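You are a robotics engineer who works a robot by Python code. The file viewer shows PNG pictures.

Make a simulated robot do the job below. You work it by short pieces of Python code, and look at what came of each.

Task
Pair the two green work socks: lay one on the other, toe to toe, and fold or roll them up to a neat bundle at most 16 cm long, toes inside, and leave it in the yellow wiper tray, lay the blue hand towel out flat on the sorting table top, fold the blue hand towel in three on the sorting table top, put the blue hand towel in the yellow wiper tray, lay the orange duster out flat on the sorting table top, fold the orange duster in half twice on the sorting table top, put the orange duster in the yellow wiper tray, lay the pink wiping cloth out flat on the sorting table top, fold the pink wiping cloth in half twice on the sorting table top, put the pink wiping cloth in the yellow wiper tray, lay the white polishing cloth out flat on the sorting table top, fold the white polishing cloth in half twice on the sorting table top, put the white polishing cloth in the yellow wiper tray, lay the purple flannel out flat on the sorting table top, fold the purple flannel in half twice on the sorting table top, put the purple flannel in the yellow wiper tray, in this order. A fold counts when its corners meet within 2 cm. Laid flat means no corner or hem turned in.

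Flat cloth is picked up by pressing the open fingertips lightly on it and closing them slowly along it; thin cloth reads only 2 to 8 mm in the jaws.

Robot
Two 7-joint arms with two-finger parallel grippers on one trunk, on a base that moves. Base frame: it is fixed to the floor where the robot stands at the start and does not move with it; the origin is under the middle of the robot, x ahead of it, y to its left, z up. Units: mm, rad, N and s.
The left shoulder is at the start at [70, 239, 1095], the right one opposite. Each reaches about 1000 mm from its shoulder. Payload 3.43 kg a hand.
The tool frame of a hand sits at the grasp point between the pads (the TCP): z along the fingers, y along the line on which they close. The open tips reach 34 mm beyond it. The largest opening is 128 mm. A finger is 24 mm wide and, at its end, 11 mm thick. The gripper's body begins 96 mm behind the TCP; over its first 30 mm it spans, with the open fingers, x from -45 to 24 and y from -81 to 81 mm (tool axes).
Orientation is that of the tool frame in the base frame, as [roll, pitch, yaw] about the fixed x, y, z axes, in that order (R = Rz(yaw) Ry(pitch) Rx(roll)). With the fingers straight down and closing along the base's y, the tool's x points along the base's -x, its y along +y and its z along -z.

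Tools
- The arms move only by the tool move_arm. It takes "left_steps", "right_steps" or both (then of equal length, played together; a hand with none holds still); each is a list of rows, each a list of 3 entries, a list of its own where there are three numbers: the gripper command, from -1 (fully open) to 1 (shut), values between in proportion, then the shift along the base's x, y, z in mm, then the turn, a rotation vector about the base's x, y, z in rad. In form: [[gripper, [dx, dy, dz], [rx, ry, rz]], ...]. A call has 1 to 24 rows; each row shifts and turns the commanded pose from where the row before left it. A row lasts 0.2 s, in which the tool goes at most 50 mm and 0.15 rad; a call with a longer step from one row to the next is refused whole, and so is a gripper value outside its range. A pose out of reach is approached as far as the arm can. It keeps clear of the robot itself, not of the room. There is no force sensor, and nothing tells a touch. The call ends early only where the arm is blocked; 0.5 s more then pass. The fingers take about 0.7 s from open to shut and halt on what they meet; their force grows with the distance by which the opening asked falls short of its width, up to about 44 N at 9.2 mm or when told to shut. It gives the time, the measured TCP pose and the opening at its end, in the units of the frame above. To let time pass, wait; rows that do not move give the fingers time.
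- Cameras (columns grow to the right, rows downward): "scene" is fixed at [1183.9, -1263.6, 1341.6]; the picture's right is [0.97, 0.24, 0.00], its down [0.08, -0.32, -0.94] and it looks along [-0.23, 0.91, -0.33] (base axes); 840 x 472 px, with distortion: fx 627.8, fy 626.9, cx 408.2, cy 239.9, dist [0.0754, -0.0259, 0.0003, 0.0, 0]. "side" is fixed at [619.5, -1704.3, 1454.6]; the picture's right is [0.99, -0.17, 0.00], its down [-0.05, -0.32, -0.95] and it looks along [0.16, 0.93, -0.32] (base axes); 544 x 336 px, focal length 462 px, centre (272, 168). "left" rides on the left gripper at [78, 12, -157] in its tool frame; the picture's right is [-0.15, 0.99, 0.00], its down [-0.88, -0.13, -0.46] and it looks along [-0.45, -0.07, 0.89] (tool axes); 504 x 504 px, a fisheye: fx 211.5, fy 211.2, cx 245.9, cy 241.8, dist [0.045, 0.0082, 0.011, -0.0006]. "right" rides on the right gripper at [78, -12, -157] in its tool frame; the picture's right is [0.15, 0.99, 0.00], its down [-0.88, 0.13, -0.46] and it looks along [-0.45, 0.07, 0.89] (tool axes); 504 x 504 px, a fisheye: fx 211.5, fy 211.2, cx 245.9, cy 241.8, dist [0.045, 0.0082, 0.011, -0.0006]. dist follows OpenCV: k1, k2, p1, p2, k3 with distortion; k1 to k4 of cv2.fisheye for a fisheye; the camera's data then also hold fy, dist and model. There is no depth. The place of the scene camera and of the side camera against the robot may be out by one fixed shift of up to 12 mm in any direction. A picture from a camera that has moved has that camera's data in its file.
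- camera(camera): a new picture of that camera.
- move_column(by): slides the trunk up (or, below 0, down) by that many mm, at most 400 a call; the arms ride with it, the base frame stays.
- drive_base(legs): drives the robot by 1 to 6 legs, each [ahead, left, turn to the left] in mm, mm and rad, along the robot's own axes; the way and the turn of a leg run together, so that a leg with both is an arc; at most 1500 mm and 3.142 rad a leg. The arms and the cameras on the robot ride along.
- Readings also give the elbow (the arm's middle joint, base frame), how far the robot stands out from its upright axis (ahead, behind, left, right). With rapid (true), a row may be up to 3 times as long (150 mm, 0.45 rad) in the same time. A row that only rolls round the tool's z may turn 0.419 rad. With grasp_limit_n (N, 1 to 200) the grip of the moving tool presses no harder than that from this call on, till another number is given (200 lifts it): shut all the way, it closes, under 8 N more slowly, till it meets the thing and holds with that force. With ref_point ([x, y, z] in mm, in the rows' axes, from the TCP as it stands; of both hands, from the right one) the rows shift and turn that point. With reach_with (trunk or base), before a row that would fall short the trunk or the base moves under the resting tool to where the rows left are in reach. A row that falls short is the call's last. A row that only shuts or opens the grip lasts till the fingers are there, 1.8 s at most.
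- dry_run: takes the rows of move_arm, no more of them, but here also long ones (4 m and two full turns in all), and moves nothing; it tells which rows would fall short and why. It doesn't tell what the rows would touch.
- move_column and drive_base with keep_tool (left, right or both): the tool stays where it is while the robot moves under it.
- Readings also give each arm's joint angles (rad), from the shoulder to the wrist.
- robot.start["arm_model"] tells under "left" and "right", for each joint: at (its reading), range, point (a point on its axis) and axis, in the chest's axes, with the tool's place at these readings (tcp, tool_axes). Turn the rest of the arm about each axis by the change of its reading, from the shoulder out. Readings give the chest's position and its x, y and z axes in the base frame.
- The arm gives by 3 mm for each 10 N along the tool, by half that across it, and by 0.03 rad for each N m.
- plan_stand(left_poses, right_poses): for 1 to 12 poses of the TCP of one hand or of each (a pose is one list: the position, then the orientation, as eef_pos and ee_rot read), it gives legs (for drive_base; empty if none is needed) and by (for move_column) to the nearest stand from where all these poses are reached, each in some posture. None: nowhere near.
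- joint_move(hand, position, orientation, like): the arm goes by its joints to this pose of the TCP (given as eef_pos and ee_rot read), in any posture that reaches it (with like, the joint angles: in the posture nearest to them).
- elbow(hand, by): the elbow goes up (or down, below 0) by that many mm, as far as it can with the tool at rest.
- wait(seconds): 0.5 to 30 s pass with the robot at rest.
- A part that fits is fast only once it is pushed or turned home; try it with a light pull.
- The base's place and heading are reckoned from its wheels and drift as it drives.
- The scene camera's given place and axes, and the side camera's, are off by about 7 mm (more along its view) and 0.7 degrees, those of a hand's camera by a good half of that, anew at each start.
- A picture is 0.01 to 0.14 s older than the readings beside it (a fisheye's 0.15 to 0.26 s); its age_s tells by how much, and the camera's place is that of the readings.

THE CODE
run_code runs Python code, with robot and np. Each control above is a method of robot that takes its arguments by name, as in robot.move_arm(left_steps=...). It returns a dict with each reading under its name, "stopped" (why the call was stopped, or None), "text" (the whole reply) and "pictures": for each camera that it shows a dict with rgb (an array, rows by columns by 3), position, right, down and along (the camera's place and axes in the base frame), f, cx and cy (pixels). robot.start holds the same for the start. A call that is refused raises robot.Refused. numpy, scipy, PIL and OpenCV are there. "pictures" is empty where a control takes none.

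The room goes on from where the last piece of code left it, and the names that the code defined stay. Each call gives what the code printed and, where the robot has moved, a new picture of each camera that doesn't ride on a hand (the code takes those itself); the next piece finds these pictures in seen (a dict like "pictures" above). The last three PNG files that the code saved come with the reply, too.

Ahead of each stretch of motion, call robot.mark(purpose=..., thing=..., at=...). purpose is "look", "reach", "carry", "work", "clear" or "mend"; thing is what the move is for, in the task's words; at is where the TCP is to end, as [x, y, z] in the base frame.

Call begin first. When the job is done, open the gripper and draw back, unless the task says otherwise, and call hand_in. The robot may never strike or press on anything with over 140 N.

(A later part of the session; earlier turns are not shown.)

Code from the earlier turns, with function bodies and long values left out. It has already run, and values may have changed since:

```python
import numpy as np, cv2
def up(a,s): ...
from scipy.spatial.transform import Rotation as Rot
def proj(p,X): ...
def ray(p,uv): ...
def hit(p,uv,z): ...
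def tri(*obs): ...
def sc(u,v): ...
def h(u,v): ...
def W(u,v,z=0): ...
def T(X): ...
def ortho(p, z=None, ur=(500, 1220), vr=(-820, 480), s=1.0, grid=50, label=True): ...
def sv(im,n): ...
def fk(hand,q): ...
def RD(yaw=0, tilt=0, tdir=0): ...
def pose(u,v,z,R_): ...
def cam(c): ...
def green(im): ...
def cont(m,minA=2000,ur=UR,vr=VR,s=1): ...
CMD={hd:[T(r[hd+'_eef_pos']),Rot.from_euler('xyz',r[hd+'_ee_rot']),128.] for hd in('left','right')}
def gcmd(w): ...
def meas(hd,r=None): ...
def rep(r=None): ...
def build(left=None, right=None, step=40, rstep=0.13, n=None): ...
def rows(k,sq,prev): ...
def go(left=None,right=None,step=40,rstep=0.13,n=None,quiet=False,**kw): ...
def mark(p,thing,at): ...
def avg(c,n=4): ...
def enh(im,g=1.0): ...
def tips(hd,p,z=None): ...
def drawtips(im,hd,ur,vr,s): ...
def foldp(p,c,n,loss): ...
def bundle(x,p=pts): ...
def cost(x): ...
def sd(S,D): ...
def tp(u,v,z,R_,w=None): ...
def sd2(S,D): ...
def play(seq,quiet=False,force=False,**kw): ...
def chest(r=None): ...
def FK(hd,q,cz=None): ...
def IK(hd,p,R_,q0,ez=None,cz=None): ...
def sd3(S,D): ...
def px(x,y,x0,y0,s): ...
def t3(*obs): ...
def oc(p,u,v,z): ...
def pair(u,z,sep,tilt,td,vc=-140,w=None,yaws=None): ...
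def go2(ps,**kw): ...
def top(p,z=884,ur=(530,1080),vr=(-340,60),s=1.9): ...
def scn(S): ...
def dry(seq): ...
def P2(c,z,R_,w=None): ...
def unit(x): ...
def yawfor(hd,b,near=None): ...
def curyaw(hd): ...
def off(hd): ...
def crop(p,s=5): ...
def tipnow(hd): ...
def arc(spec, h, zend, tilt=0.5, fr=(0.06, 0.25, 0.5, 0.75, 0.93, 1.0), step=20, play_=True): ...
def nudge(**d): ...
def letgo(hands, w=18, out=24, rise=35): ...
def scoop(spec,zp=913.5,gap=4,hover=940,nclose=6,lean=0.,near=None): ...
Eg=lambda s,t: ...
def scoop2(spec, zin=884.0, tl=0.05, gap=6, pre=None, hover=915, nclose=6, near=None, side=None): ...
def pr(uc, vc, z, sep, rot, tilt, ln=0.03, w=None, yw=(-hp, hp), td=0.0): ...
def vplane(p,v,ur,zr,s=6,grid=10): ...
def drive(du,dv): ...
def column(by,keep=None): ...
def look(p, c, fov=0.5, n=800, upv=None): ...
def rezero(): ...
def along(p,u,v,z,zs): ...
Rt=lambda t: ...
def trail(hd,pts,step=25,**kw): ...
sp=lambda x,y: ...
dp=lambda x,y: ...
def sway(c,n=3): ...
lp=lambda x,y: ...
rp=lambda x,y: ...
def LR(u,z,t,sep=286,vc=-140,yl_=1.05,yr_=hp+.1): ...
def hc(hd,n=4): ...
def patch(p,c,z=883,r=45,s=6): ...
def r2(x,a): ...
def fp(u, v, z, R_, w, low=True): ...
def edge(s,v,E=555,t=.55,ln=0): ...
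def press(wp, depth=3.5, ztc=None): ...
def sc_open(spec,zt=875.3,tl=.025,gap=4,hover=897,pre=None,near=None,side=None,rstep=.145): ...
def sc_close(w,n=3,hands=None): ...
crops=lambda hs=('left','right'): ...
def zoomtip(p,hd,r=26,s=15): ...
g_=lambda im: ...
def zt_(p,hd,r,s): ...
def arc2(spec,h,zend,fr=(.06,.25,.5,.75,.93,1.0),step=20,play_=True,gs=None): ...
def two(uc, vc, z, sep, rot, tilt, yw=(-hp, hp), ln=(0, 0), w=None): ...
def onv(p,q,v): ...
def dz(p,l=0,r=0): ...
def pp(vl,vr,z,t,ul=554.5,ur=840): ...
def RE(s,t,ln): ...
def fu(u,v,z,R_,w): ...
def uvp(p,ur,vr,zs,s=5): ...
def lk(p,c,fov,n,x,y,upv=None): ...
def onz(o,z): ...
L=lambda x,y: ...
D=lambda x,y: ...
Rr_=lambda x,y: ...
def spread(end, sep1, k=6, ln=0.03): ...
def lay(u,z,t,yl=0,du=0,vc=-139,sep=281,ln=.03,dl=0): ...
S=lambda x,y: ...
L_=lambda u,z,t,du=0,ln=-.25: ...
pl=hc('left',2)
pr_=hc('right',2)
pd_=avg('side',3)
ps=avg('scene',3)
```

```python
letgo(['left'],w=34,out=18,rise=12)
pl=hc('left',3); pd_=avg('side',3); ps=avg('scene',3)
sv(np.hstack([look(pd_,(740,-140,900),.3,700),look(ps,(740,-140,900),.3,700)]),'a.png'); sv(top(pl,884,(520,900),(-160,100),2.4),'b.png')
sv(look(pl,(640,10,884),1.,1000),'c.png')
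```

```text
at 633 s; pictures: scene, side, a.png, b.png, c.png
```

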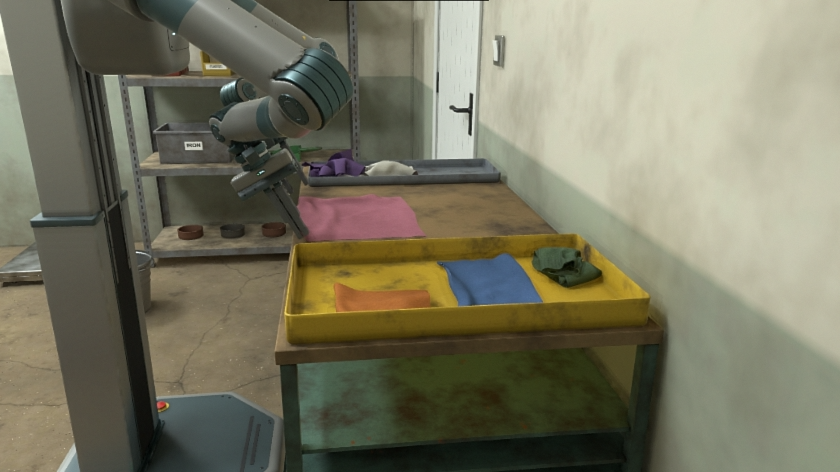

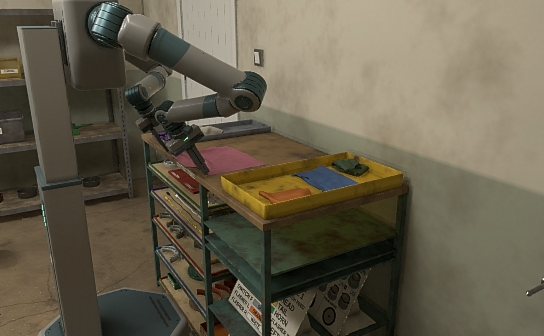

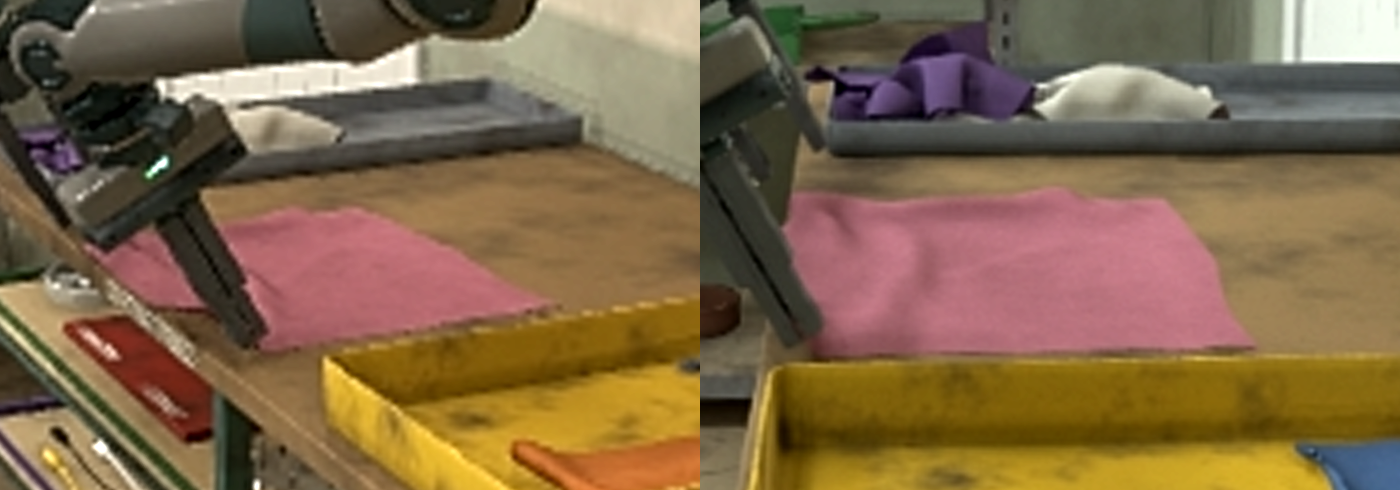

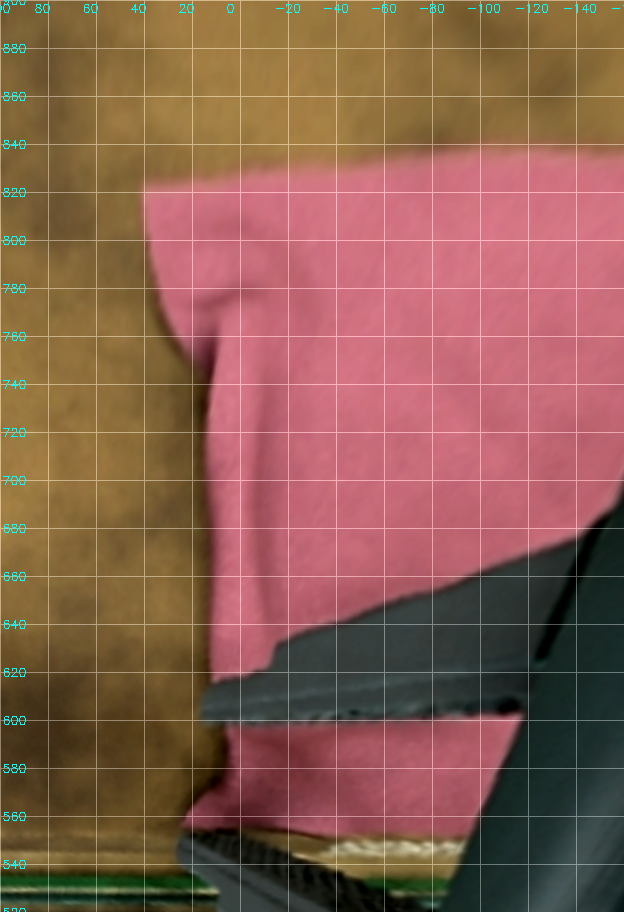

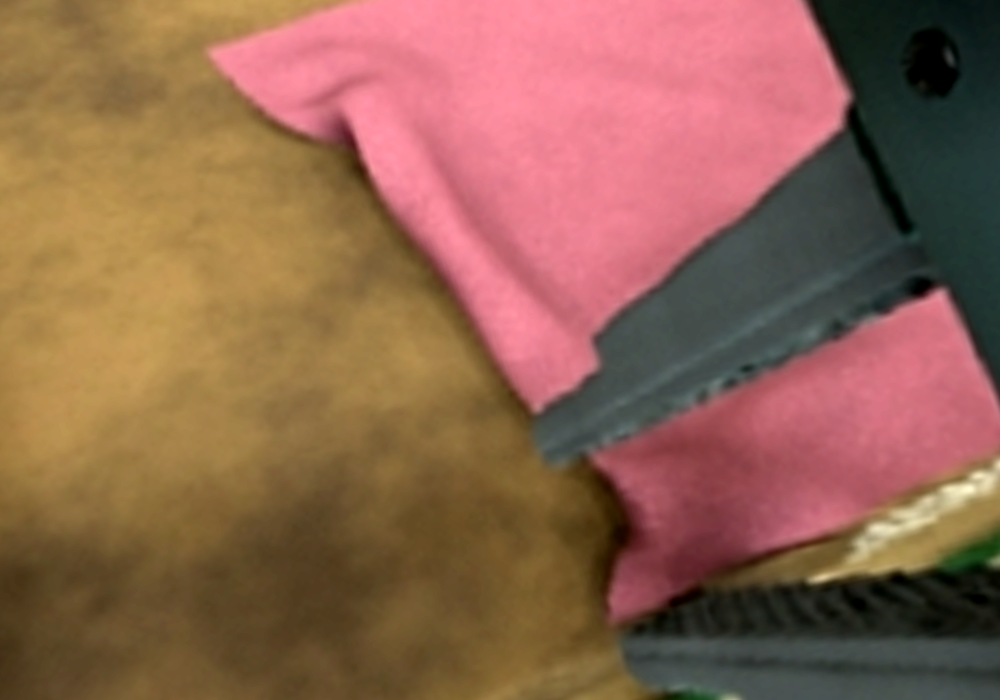

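```python
mark('mend','pink wiping cloth left corner',(533,8,914))
Rl=RE(1,.5,-.03)
go(left=[fu(571,8,900,Rl,50),fu(571,8,877.5,Rl,50)],step=[14,8],quiet=True)
a=crop(cam('left')); print(meas('left')[0]-CMD['left'][0])
go(left=[fu(555,8,877.5,Rl,50)],step=6,quiet=True)
b=crop(cam('left'))
sv(np.hstack([a,b]),'a.png')
```

```text
[-1.53181978  1.87544811  3.05586423]
at 635 s; pictures: scene, side, a.png
```

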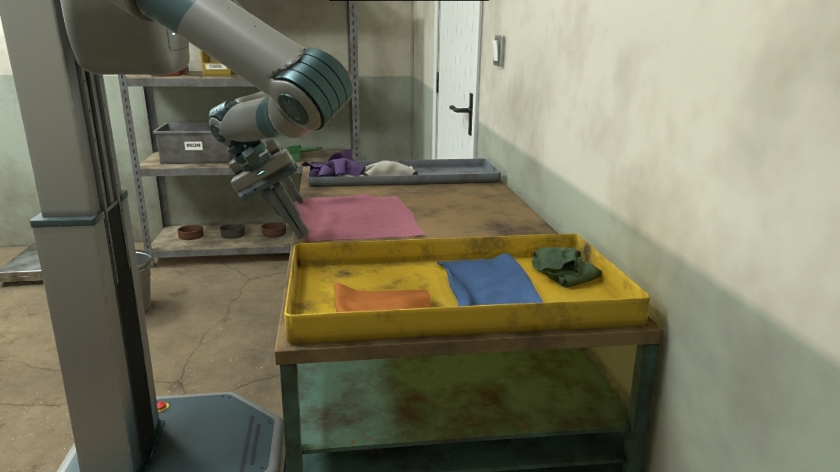

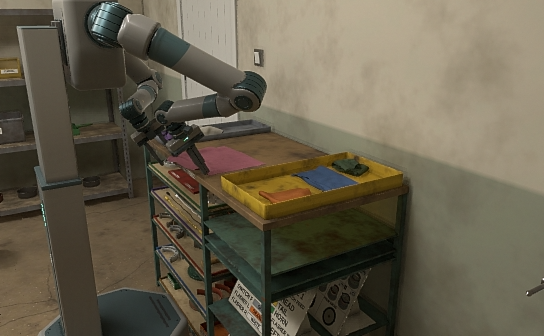

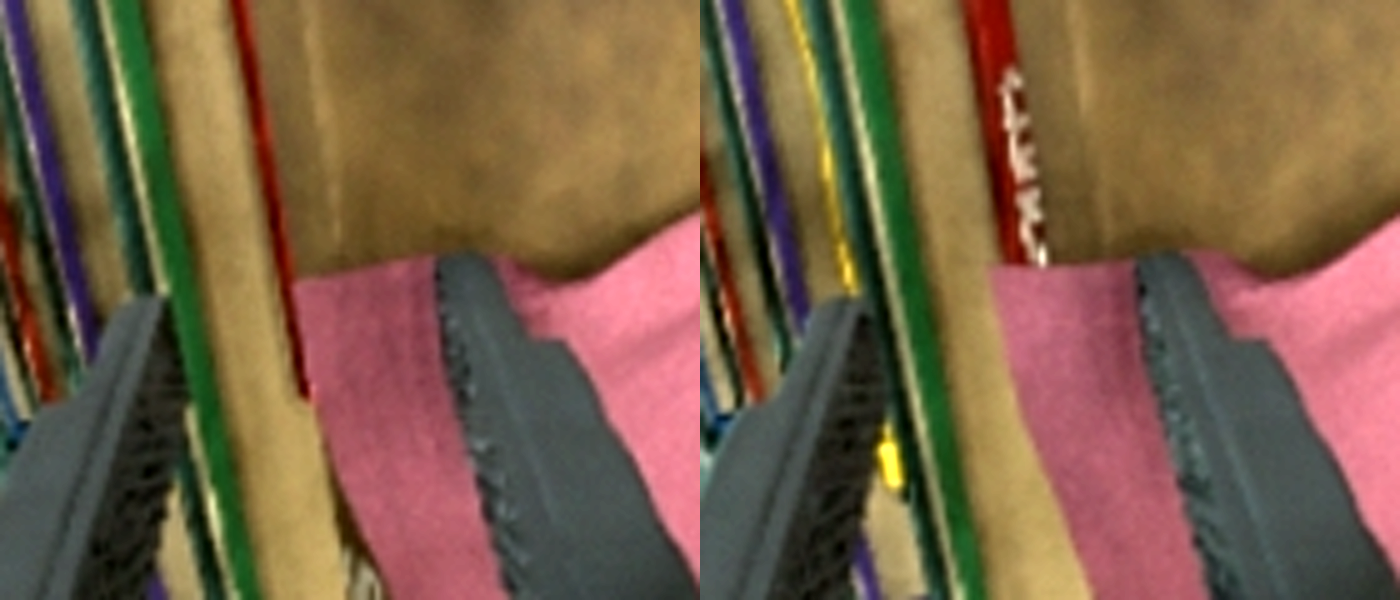

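```python
go(left=[fu(554,8,878.5,Rl,20)],n=[3],quiet=True); a=crop(cam('left'))
go(left=[fu(551.5,8,881,Rl,8),fu(549.5,8,884,Rl,0)],n=[2,2])
sv(np.hstack([a,crop(cam('left'))]),'a.png')
```

```text
left [531.3   9.2 913.1] err [-1.9  2.1 -0.7] rot 0.003 w 0.0 q [0.92, 0.54, -2.16, 2.41, 0.09, -1.77, 0.5]
right [ 563.2 -294.9  923.2] err [-1.5 -0.4  0.4] rot 0.006 w 1.7 q [1.1, 0.5, -2.28, 2.4, 0.19, -1.69, 0.61]
t 637.6 stopped None chest z 1423.3
at 638 s; pictures: scene, side, a.png
```

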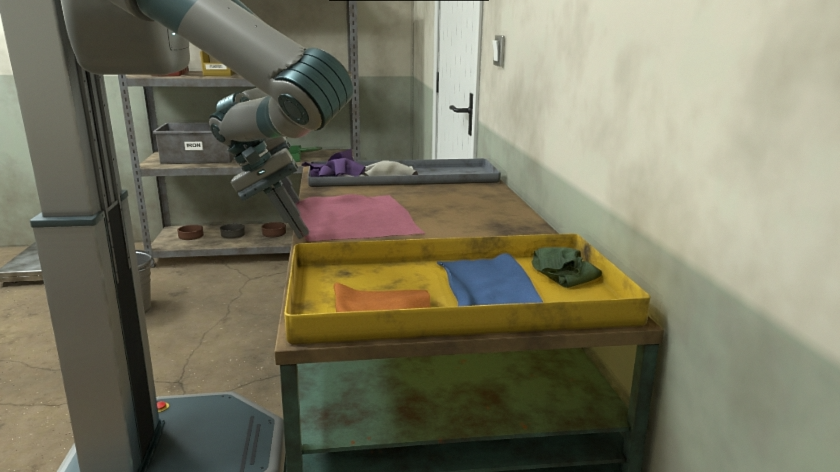

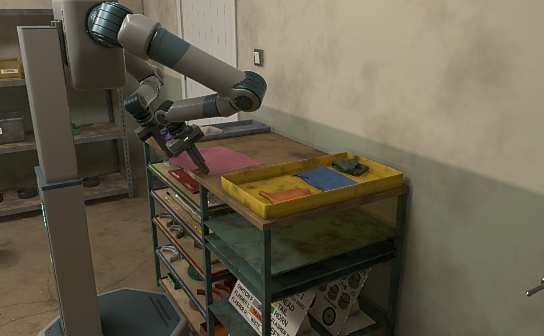

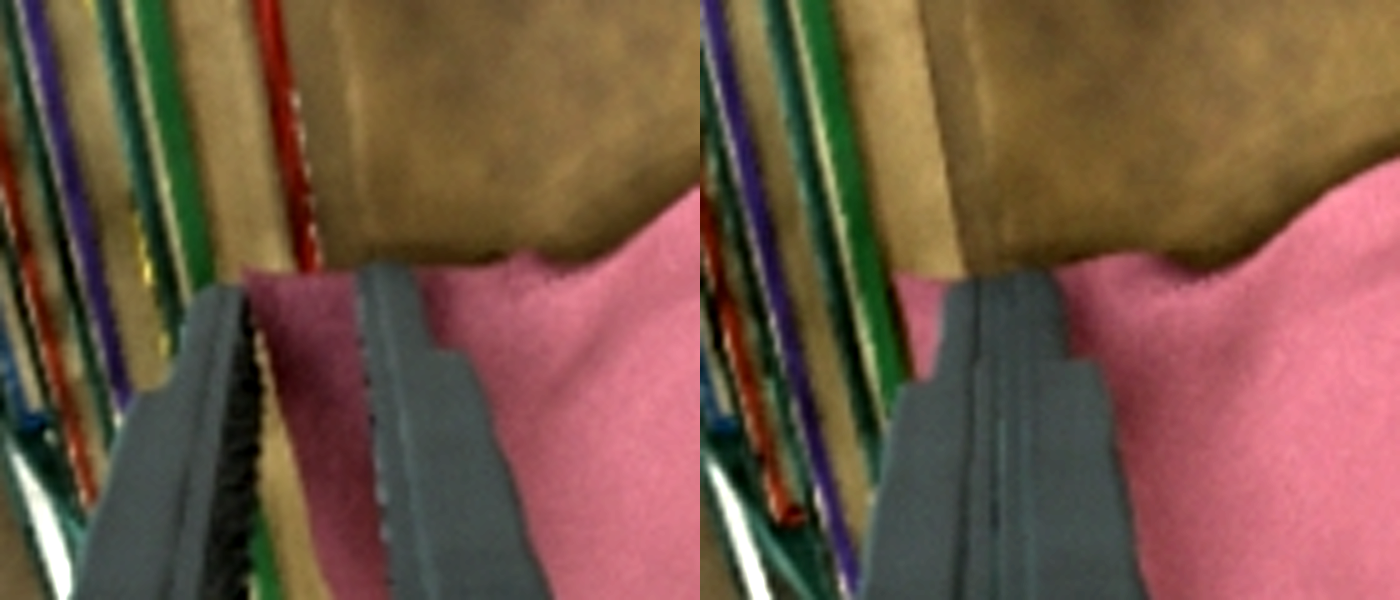

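```python
go(left=[fp(514,876,0,Rl,0) if 0 else fp(514,9,876,Rl,66),fp(512,9,848,Rl,92),fp(546,9,843,Rl,98)],step=[16,14,14],quiet=True)
a=crop(cam('left'))
go(left=[fp(549,9,862,Rl,80),fp(550,9,880,Rl,56)],step=8,quiet=True)
sv(np.hstack([a,crop(cam('left'))]),'a.png'); rep()
```

```text
left [558.2   8.7 922. ] err [-0.   1.  -1.2] rot 0.006 w 56.5 q [0.97, 0.55, -2.14, 2.4, 0.14, -1.73, 0.49]
right [ 563.5 -295.1  922.9] err [-1.2 -0.5  0.1] rot 0.007 w 1.7 q [1.1, 0.5, -2.28, 2.4, 0.19, -1.69, 0.61]
t 640.5 stopped None chest z 1423.4
at 640 s; pictures: scene, side, a.png
```

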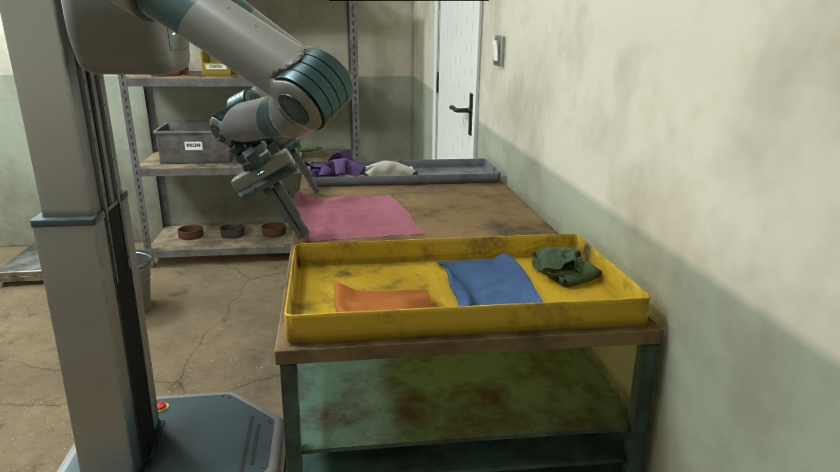

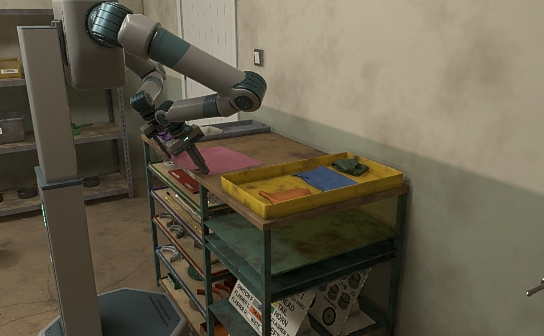

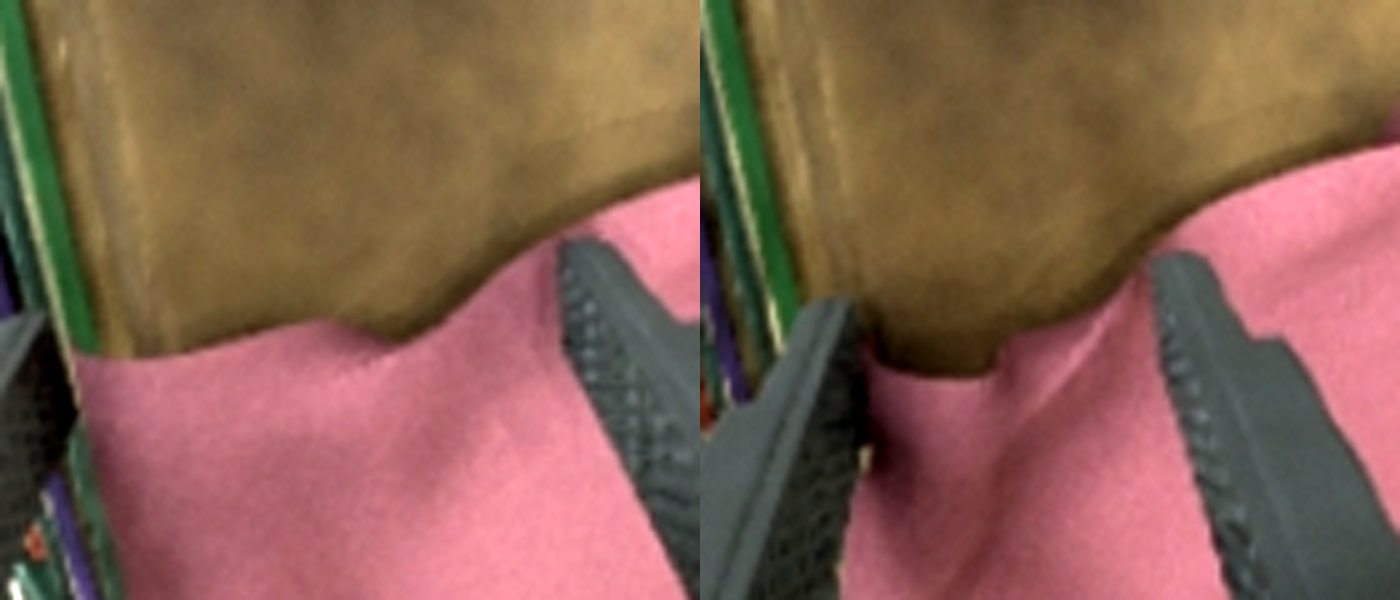

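```python
go(left=[fp(548,7,882,Rl,24)],n=[3],quiet=True); a=crop(cam('left'))
go(left=[fp(548,7,885,Rl,0)],n=[3])
sv(np.hstack([a,crop(cam('left'))]),'a.png')
```

```text
left [530.1   7.6 915.1] err [-1.6  1.5  0.3] rot 0.003 w 2.3 q [0.91, 0.54, -2.17, 2.41, 0.08, -1.78, 0.51]
right [ 563.  -294.9  923. ] err [-1.7 -0.4  0.2] rot 0.006 w 1.7 q [1.1, 0.5, -2.28, 2.4, 0.19, -1.69, 0.61]
t 642.7 stopped None chest z 1423.4
at 643 s; pictures: scene, side, a.png
```

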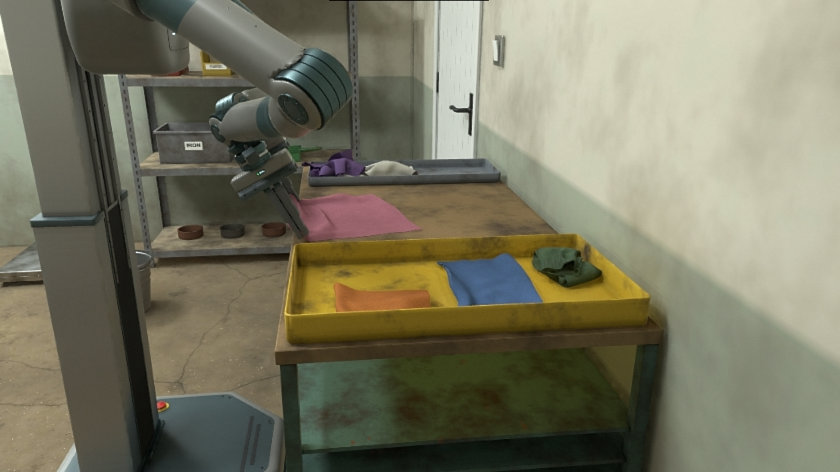

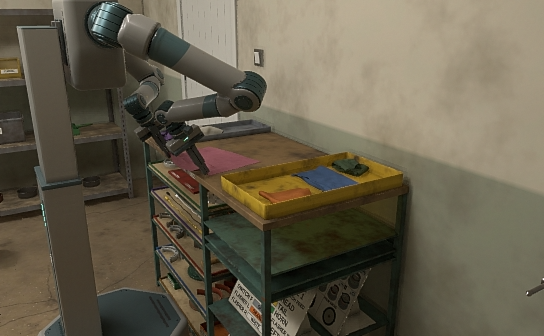

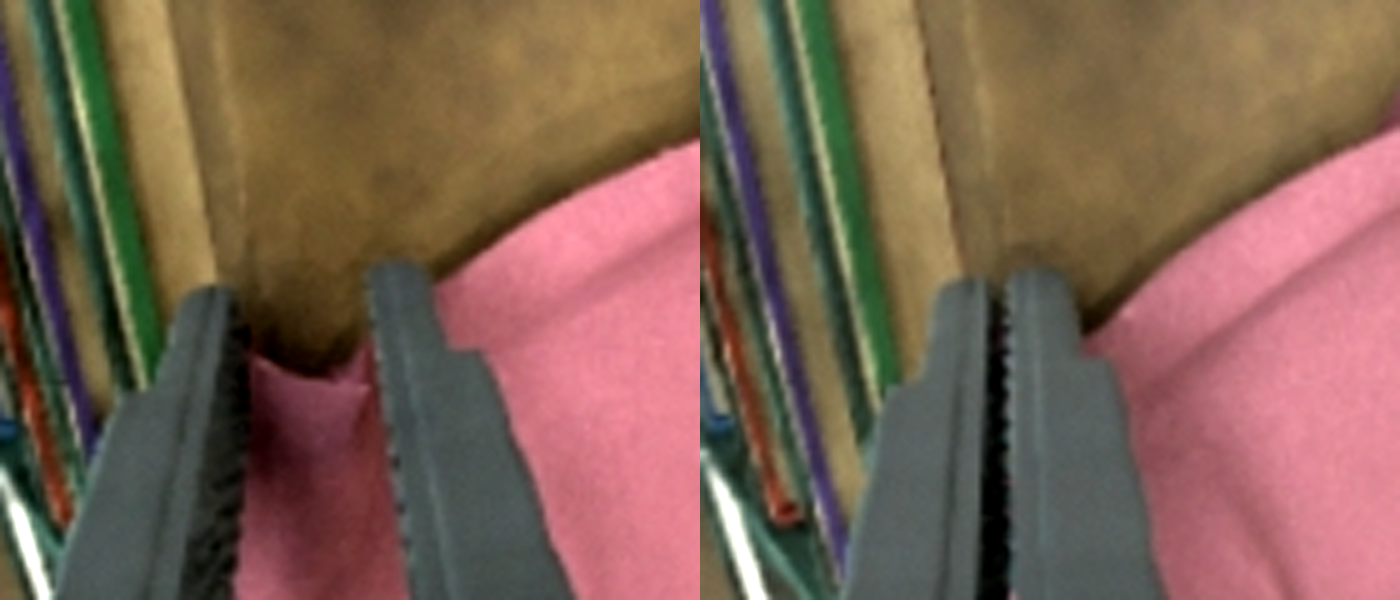

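```python
mark('mend','pink wiping cloth',(880,-145,1245))
go(left=[tp(560,7,905,RE(1,.42,-.03))],right=[tp(590,-296,910,RE(-1,.45,-.08))],step=12,quiet=True)
def lay(u,z,t,yl=0,du=0,vc=-139,sep=281,ln=.03,dl=0,lr=None):
    return [tp(u+du,vc+sep/2,z+dl,Rot.from_euler('z',yl)*RE(1,t,ln)),tp(u,vc-sep/2,z,RE(-1,t,ln if lr is None else lr))]
go2([lay(630,975,.22,0,-12,-145,303,-.05,0,-.15),lay(720,1090,.1,0,0,-145,304,-.1,0,-.2),lay(820,1185,0,0,0,-145,305,-.1,0,-.25),lay(872,1208,0,0,0,-145,306,-.1,0,-.25),lay(880,1208,0,0,0,-145,306,-.1,0,-.25)],step=[24,34,34,20,6])
pl=hc('left',2); pr_=hc('right',2); pd_=avg('side',3); ps=avg('scene',3)
sv(np.hstack([look(pd_,(885,-140,1070),.36,800),look(ps,(885,-140,1070),.42,800)[:,200:600]]),'a.png'); sv(np.hstack([enh(up(pl['rgb'][150:290,175:315],5)),enh(up(pr_['rgb'][150:290,175:315],5))]),'b.png')
```

```text
left [ 879.9    5.6 1239.8] err [-0.1  1.  -2. ] rot 0.008 w 2.3 q [1.68, 0.46, -1.6, 1.52, 1.61, -1.68, -0.52]
right [ 879.2 -290.  1241.2] err [-0.8 -0.4  0.3] rot 0.011 w 1.7 q [1.79, 0.38, -1.78, 1.48, 1.66, -1.67, -0.5]
t 648.5 stopped None chest z 1423.4
at 649 s; pictures: scene, side, a.png, b.png
```

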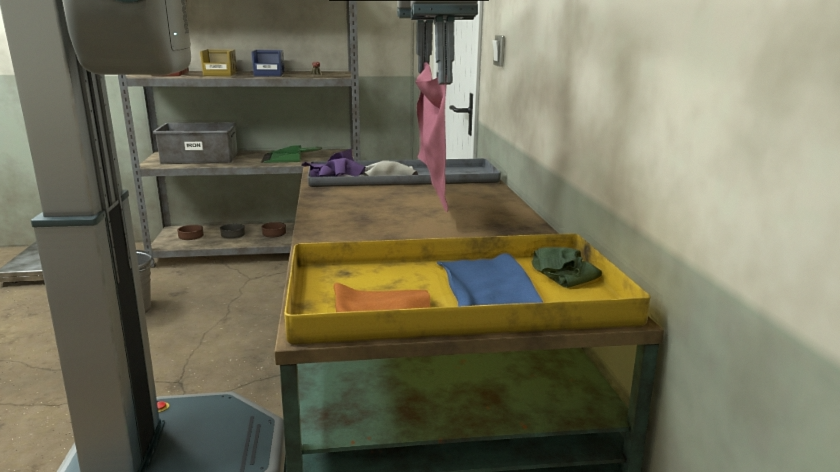

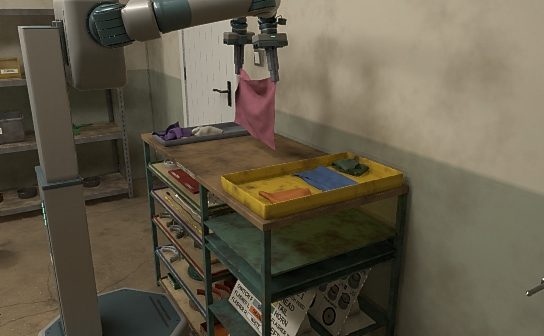

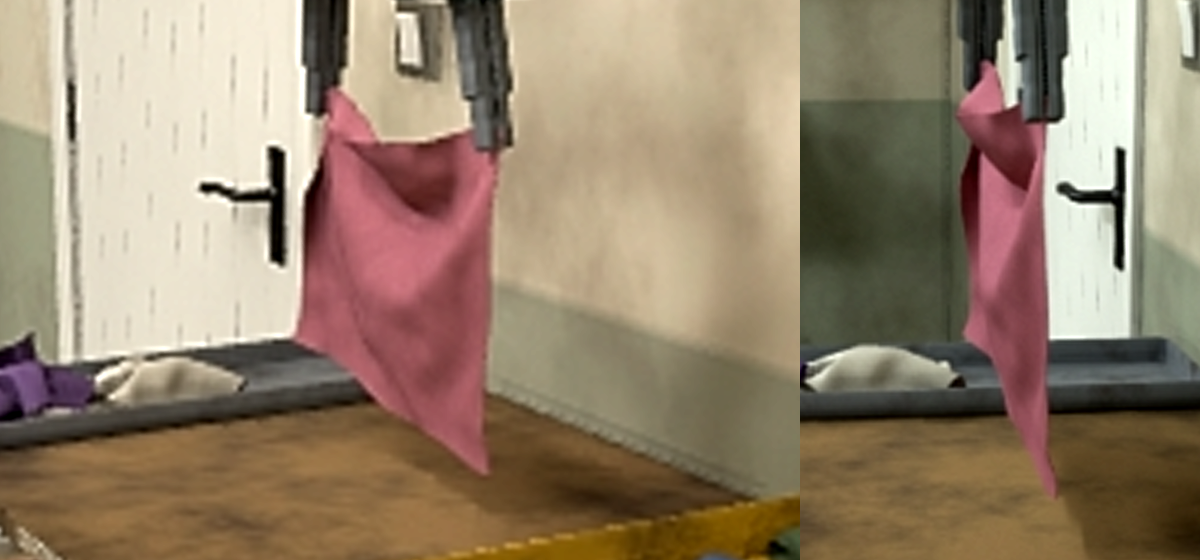

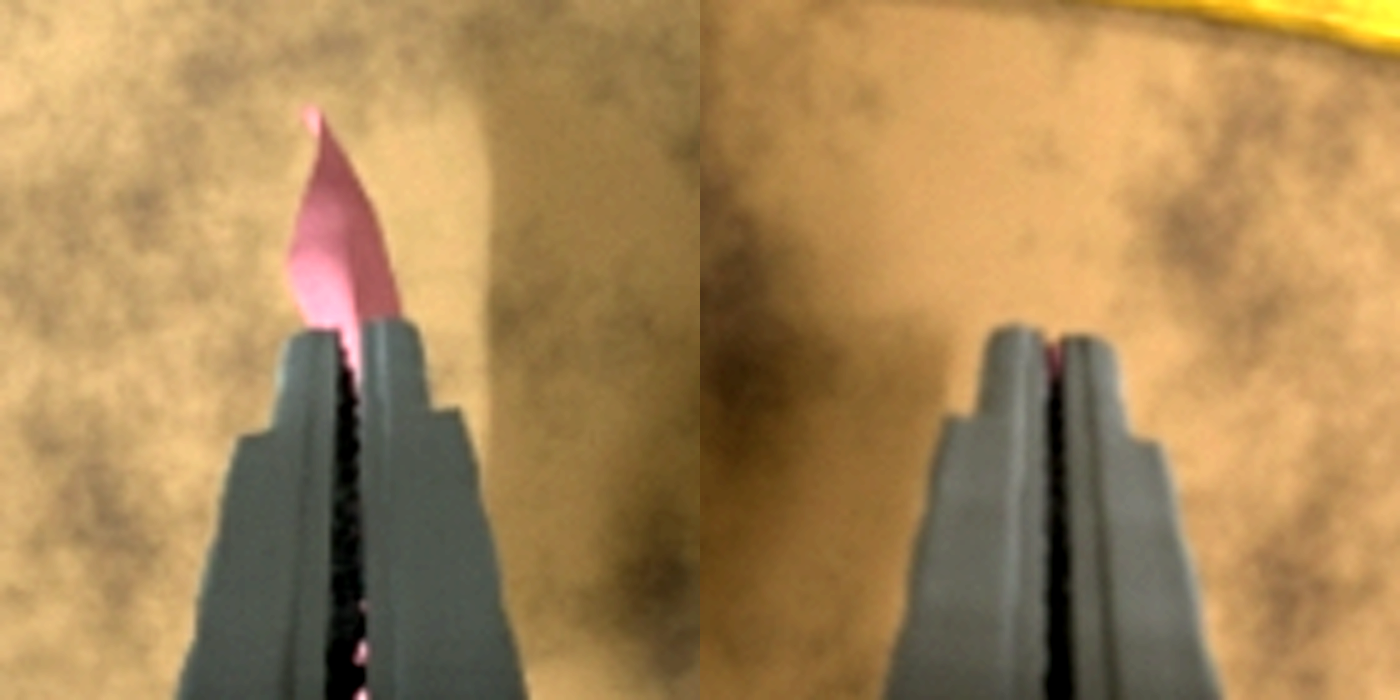

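```python
go2([lay(882,1212,0,0,0,-145,320,-.15,-26,-.3)],n=[3],quiet=True)
pl=hc('left',2); pr_=hc('right',2); pd_=avg('side',3); ps=avg('scene',3)
sv(np.hstack([look(pd_,(885,-140,1070),.36,800),look(ps,(885,-140,1070),.42,800)[:,200:600]]),'a.png'); sv(np.hstack([enh(up(pl['rgb'][150:290,175:315],5)),enh(up(pr_['rgb'][150:290,175:315],5))]),'b.png'); rep()
```

```text
left [ 881.8   11.3 1218.4] err [-0.2  1.4 -1.2] rot 0.004 w 2.3 q [1.66, 0.44, -1.62, 1.5, 1.57, -1.69, -0.52]
right [ 880.8 -296.2 1246.1] err [-1.2 -1.2  1.6] rot 0.011 w 1.7 q [1.8, 0.36, -1.8, 1.46, 1.65, -1.71, -0.51]
t 650.4 stopped None chest z 1423.4
at 651 s; pictures: scene, side, a.png, b.png
```

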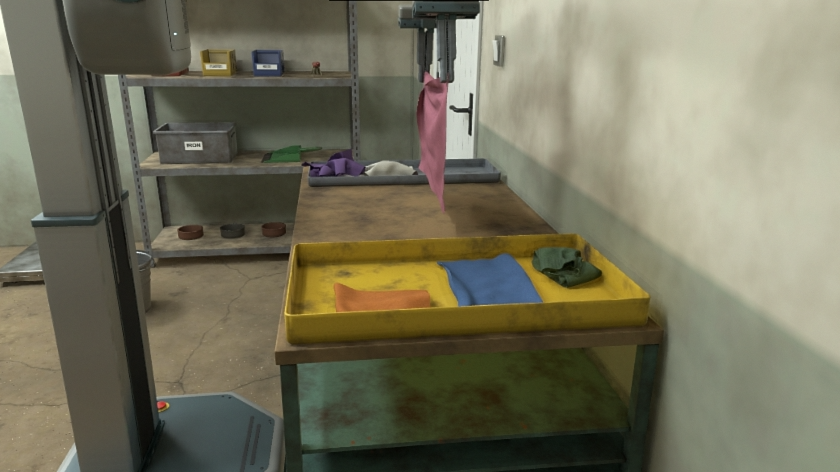

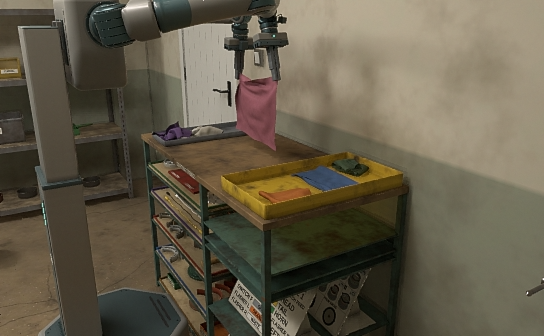

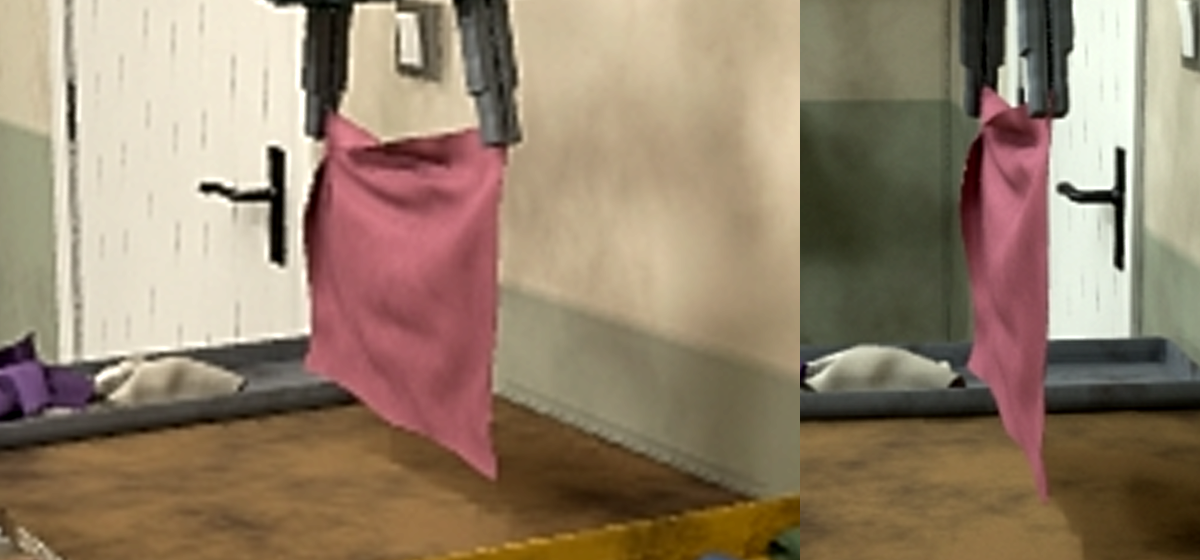

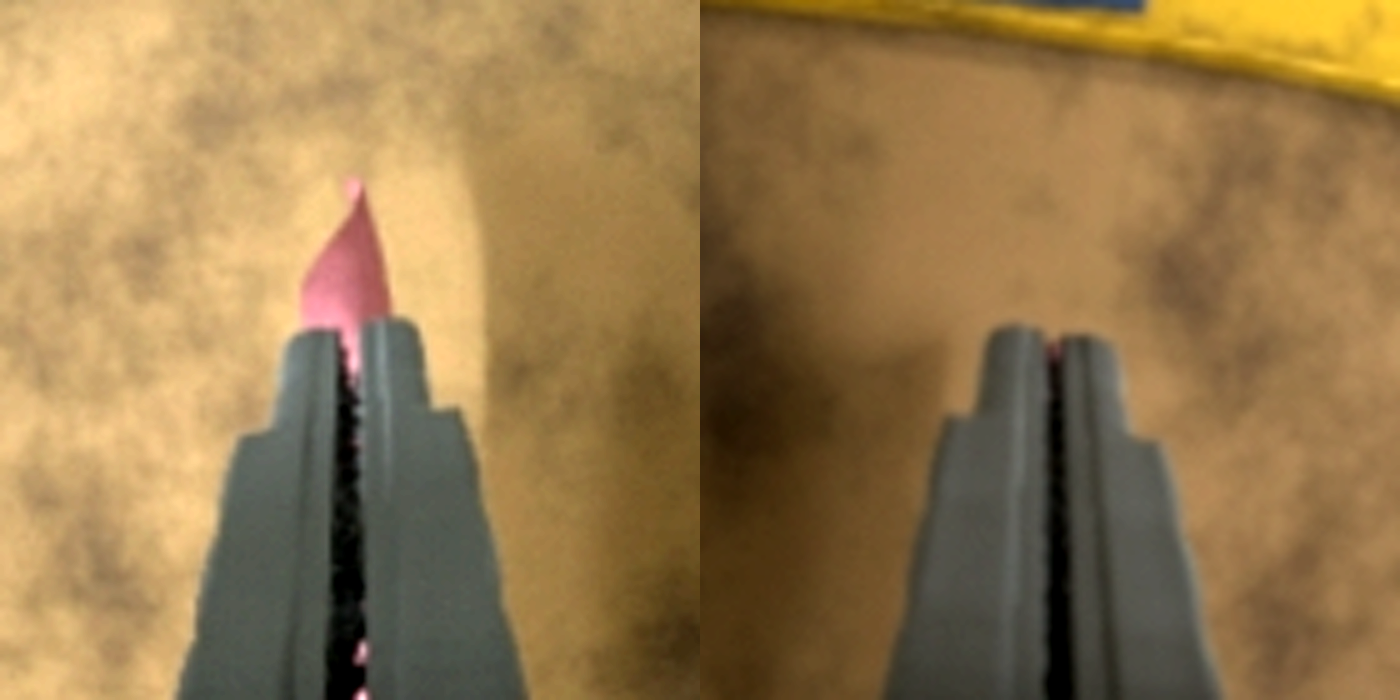

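```python
mark('work','pink wiping cloth laid flat',(840,-145,925))
M_=lambda u,z,t,du=0,dl=-26,ln=-.15,lr=-.3:lay(u,z,t,0,du,-145,320,ln,dl,lr)
seqA=[M_(865,1212,0),M_(700,1208,-.12),M_(590,1200,-.22),M_(556,1192,-.25),M_(548,1186,-.25)]
go2(seqA,step=[9,28,24,12,4],quiet=True); robot.wait(seconds=.6)
ps=avg('scene',1); a=look(ps,(600,-140,1020),.42,800)[:,100:700]
go2([M_(556,1170,-.25),M_(580,1146,-.25),M_(628,1102,-.28,-4,-22),M_(705,1027,-.34,-12,-16)],step=[10,14,20,22])
pl=hc('left',2); pr_=hc('right',2); pd_=avg('side',3); ps=avg('scene',3)
sv(np.hstack([a,look(ps,(600,-140,1020),.42,800)[:,100:700]]),'a.png'); sv(np.hstack([top(pl,884,(500,760),(-160,100),2.4),top(pr_,884,(500,760),(-380,-120),2.4)]),'b.png')
```

```text
left [ 703.2   11.  1041.4] err [-1.1  0.8 -1.3] rot 0.008 w 2.3 q [1.38, 0.52, -1.75, 1.79, 1.63, -1.58, -0.26]
right [ 716.6 -296.9 1059.1] err [ 0.3 -1.4  1.5] rot 0.011 w 1.7 q [1.52, 0.43, -1.92, 1.73, 1.72, -1.58, -0.23]
t 659.0 stopped None chest z 1422.4
at 659 s; pictures: scene, side, a.png, b.png
```

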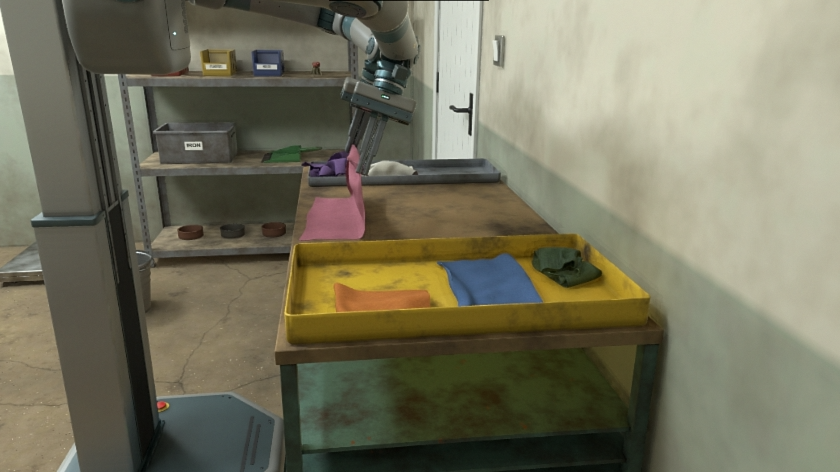

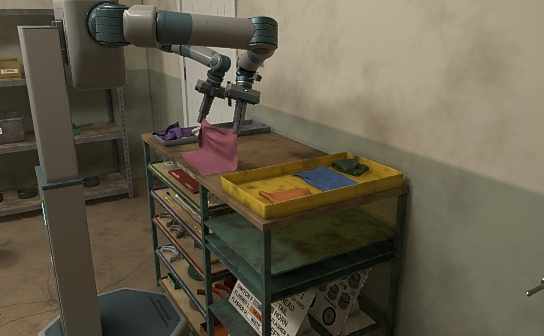

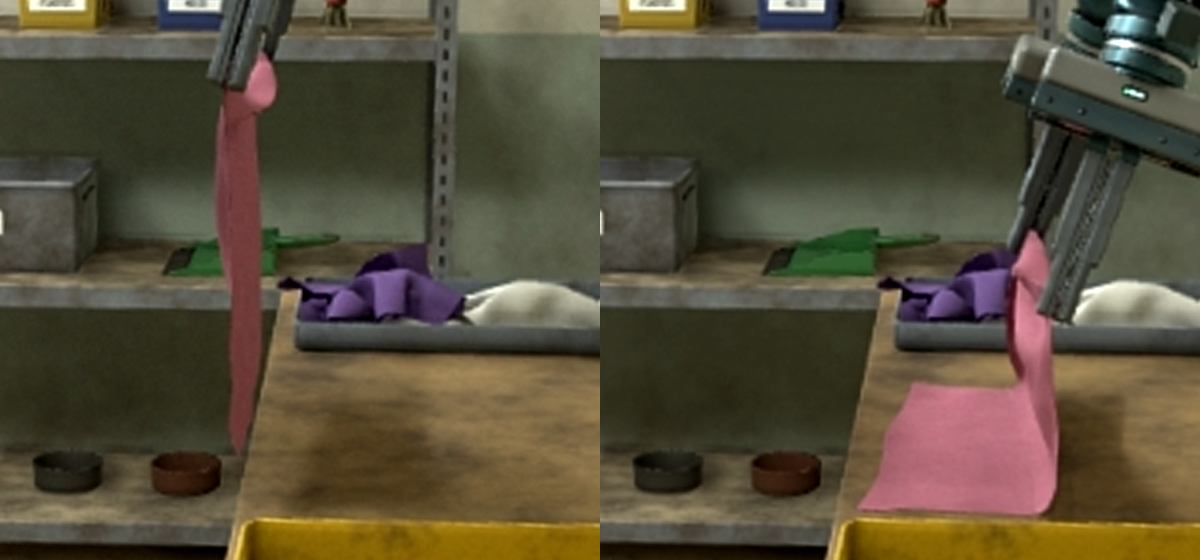

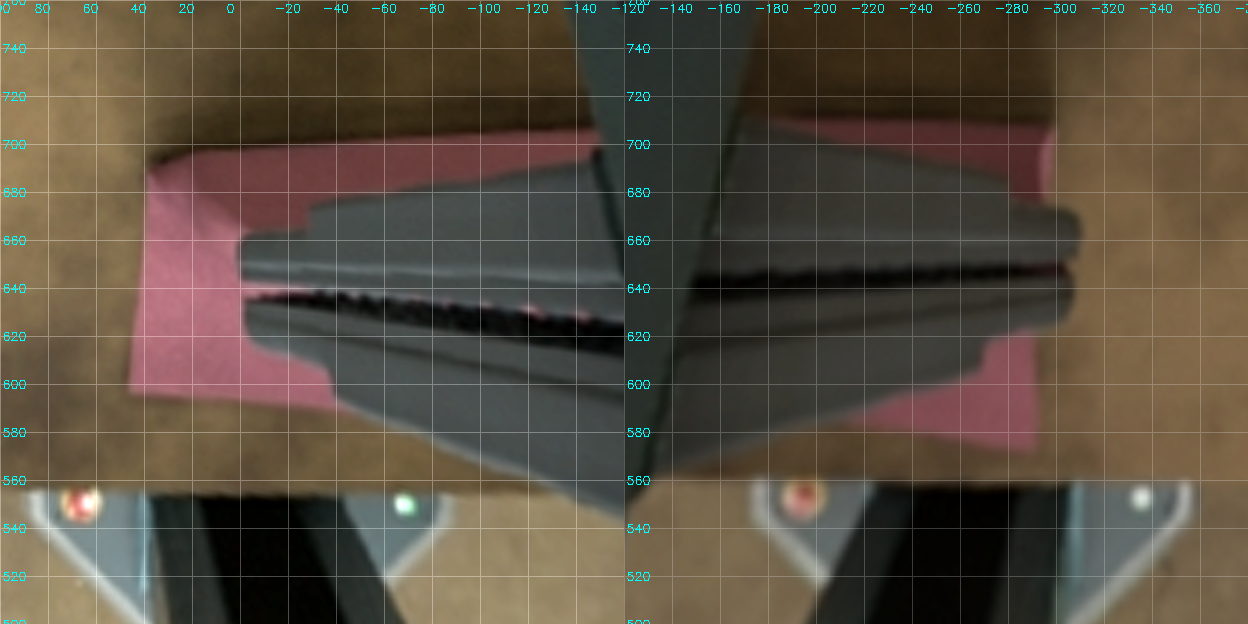

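```python
go2([M_(778,958,-.4,-12,-10,-.1,-.2),M_(820,914,-.45,-12,-4,-.05,-.12),M_(838,896,-.45,-12,0,0,-.08)],step=[22,18,12])
pl=hc('left',3); pr_=hc('right',3); ps=avg('scene',3)
sv(look(ps,(720,-140,900),.3,900),'a.png'); sv(np.hstack([top(pl,884,(540,920),(-160,100),2.4),top(pr_,884,(540,920),(-380,-120),2.4)]),'b.png')
```

```text
left [839.4  15.7 926. ] err [-1.4  0.7 -0.6] rot 0.007 w 2.3 q [1.21, 0.28, -1.7, 0.91, 1.7, -1.54, -0.95]
right [ 852.  -304.1  928.4] err [-0.8 -1.5  1.9] rot 0.008 w 1.7 q [1.27, 0.21, -1.85, 0.8, 1.78, -1.54, -0.97]
t 662.4 stopped None chest z 1423.6
at 662 s; pictures: scene, side, a.png, b.png
```

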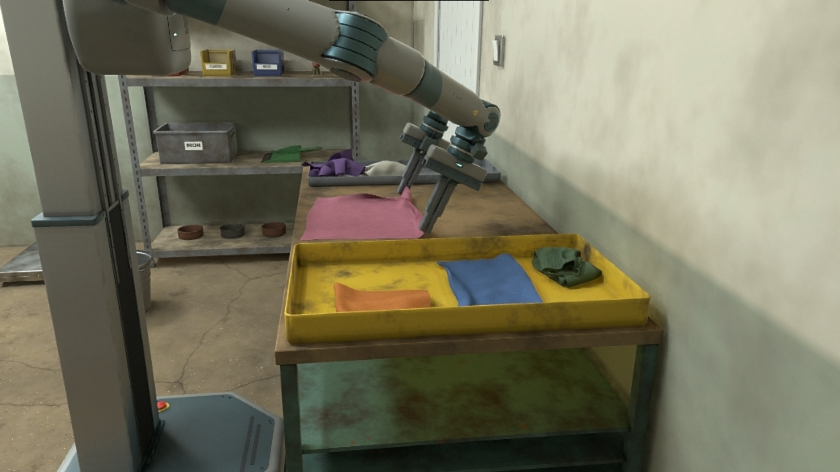

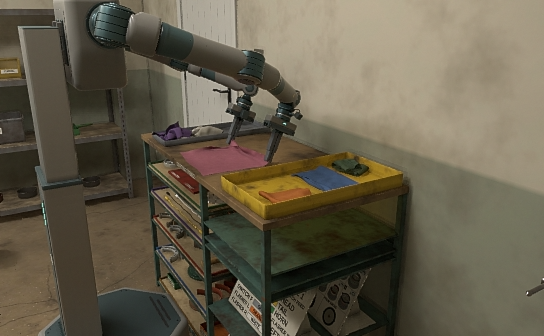

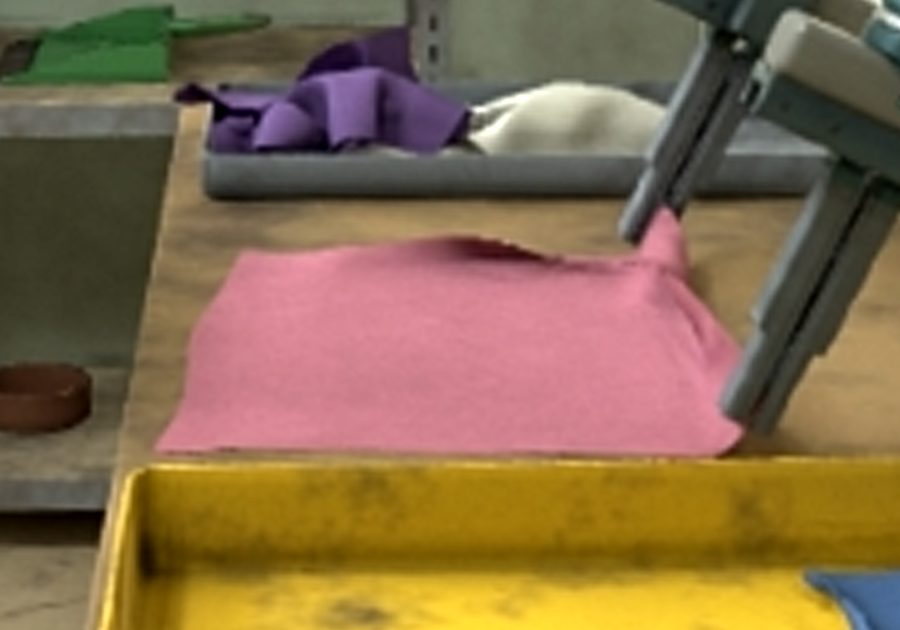

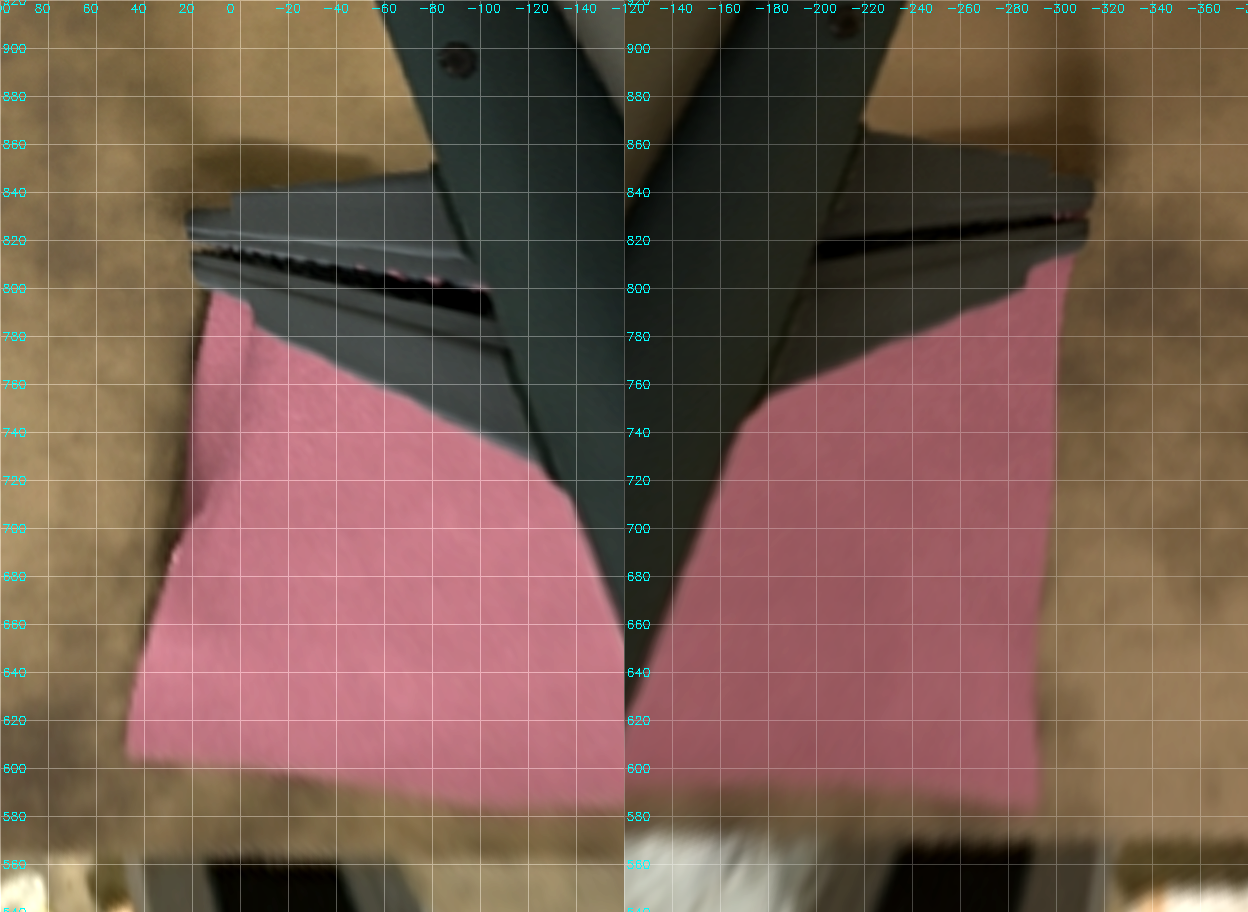

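```python
mark('clear','pink wiping cloth',(880,15,965))
letgo(['left'],w=40,out=30,rise=35)
pl=hc('left',3); ps=avg('scene',3)
sv(look(ps,(720,-140,900),.3,900),'a.png'); sv(top(pl,884,(540,920),(-160,100),2.4),'b.png')
```

```text
at 664 s; pictures: scene, side, a.png, b.png
```

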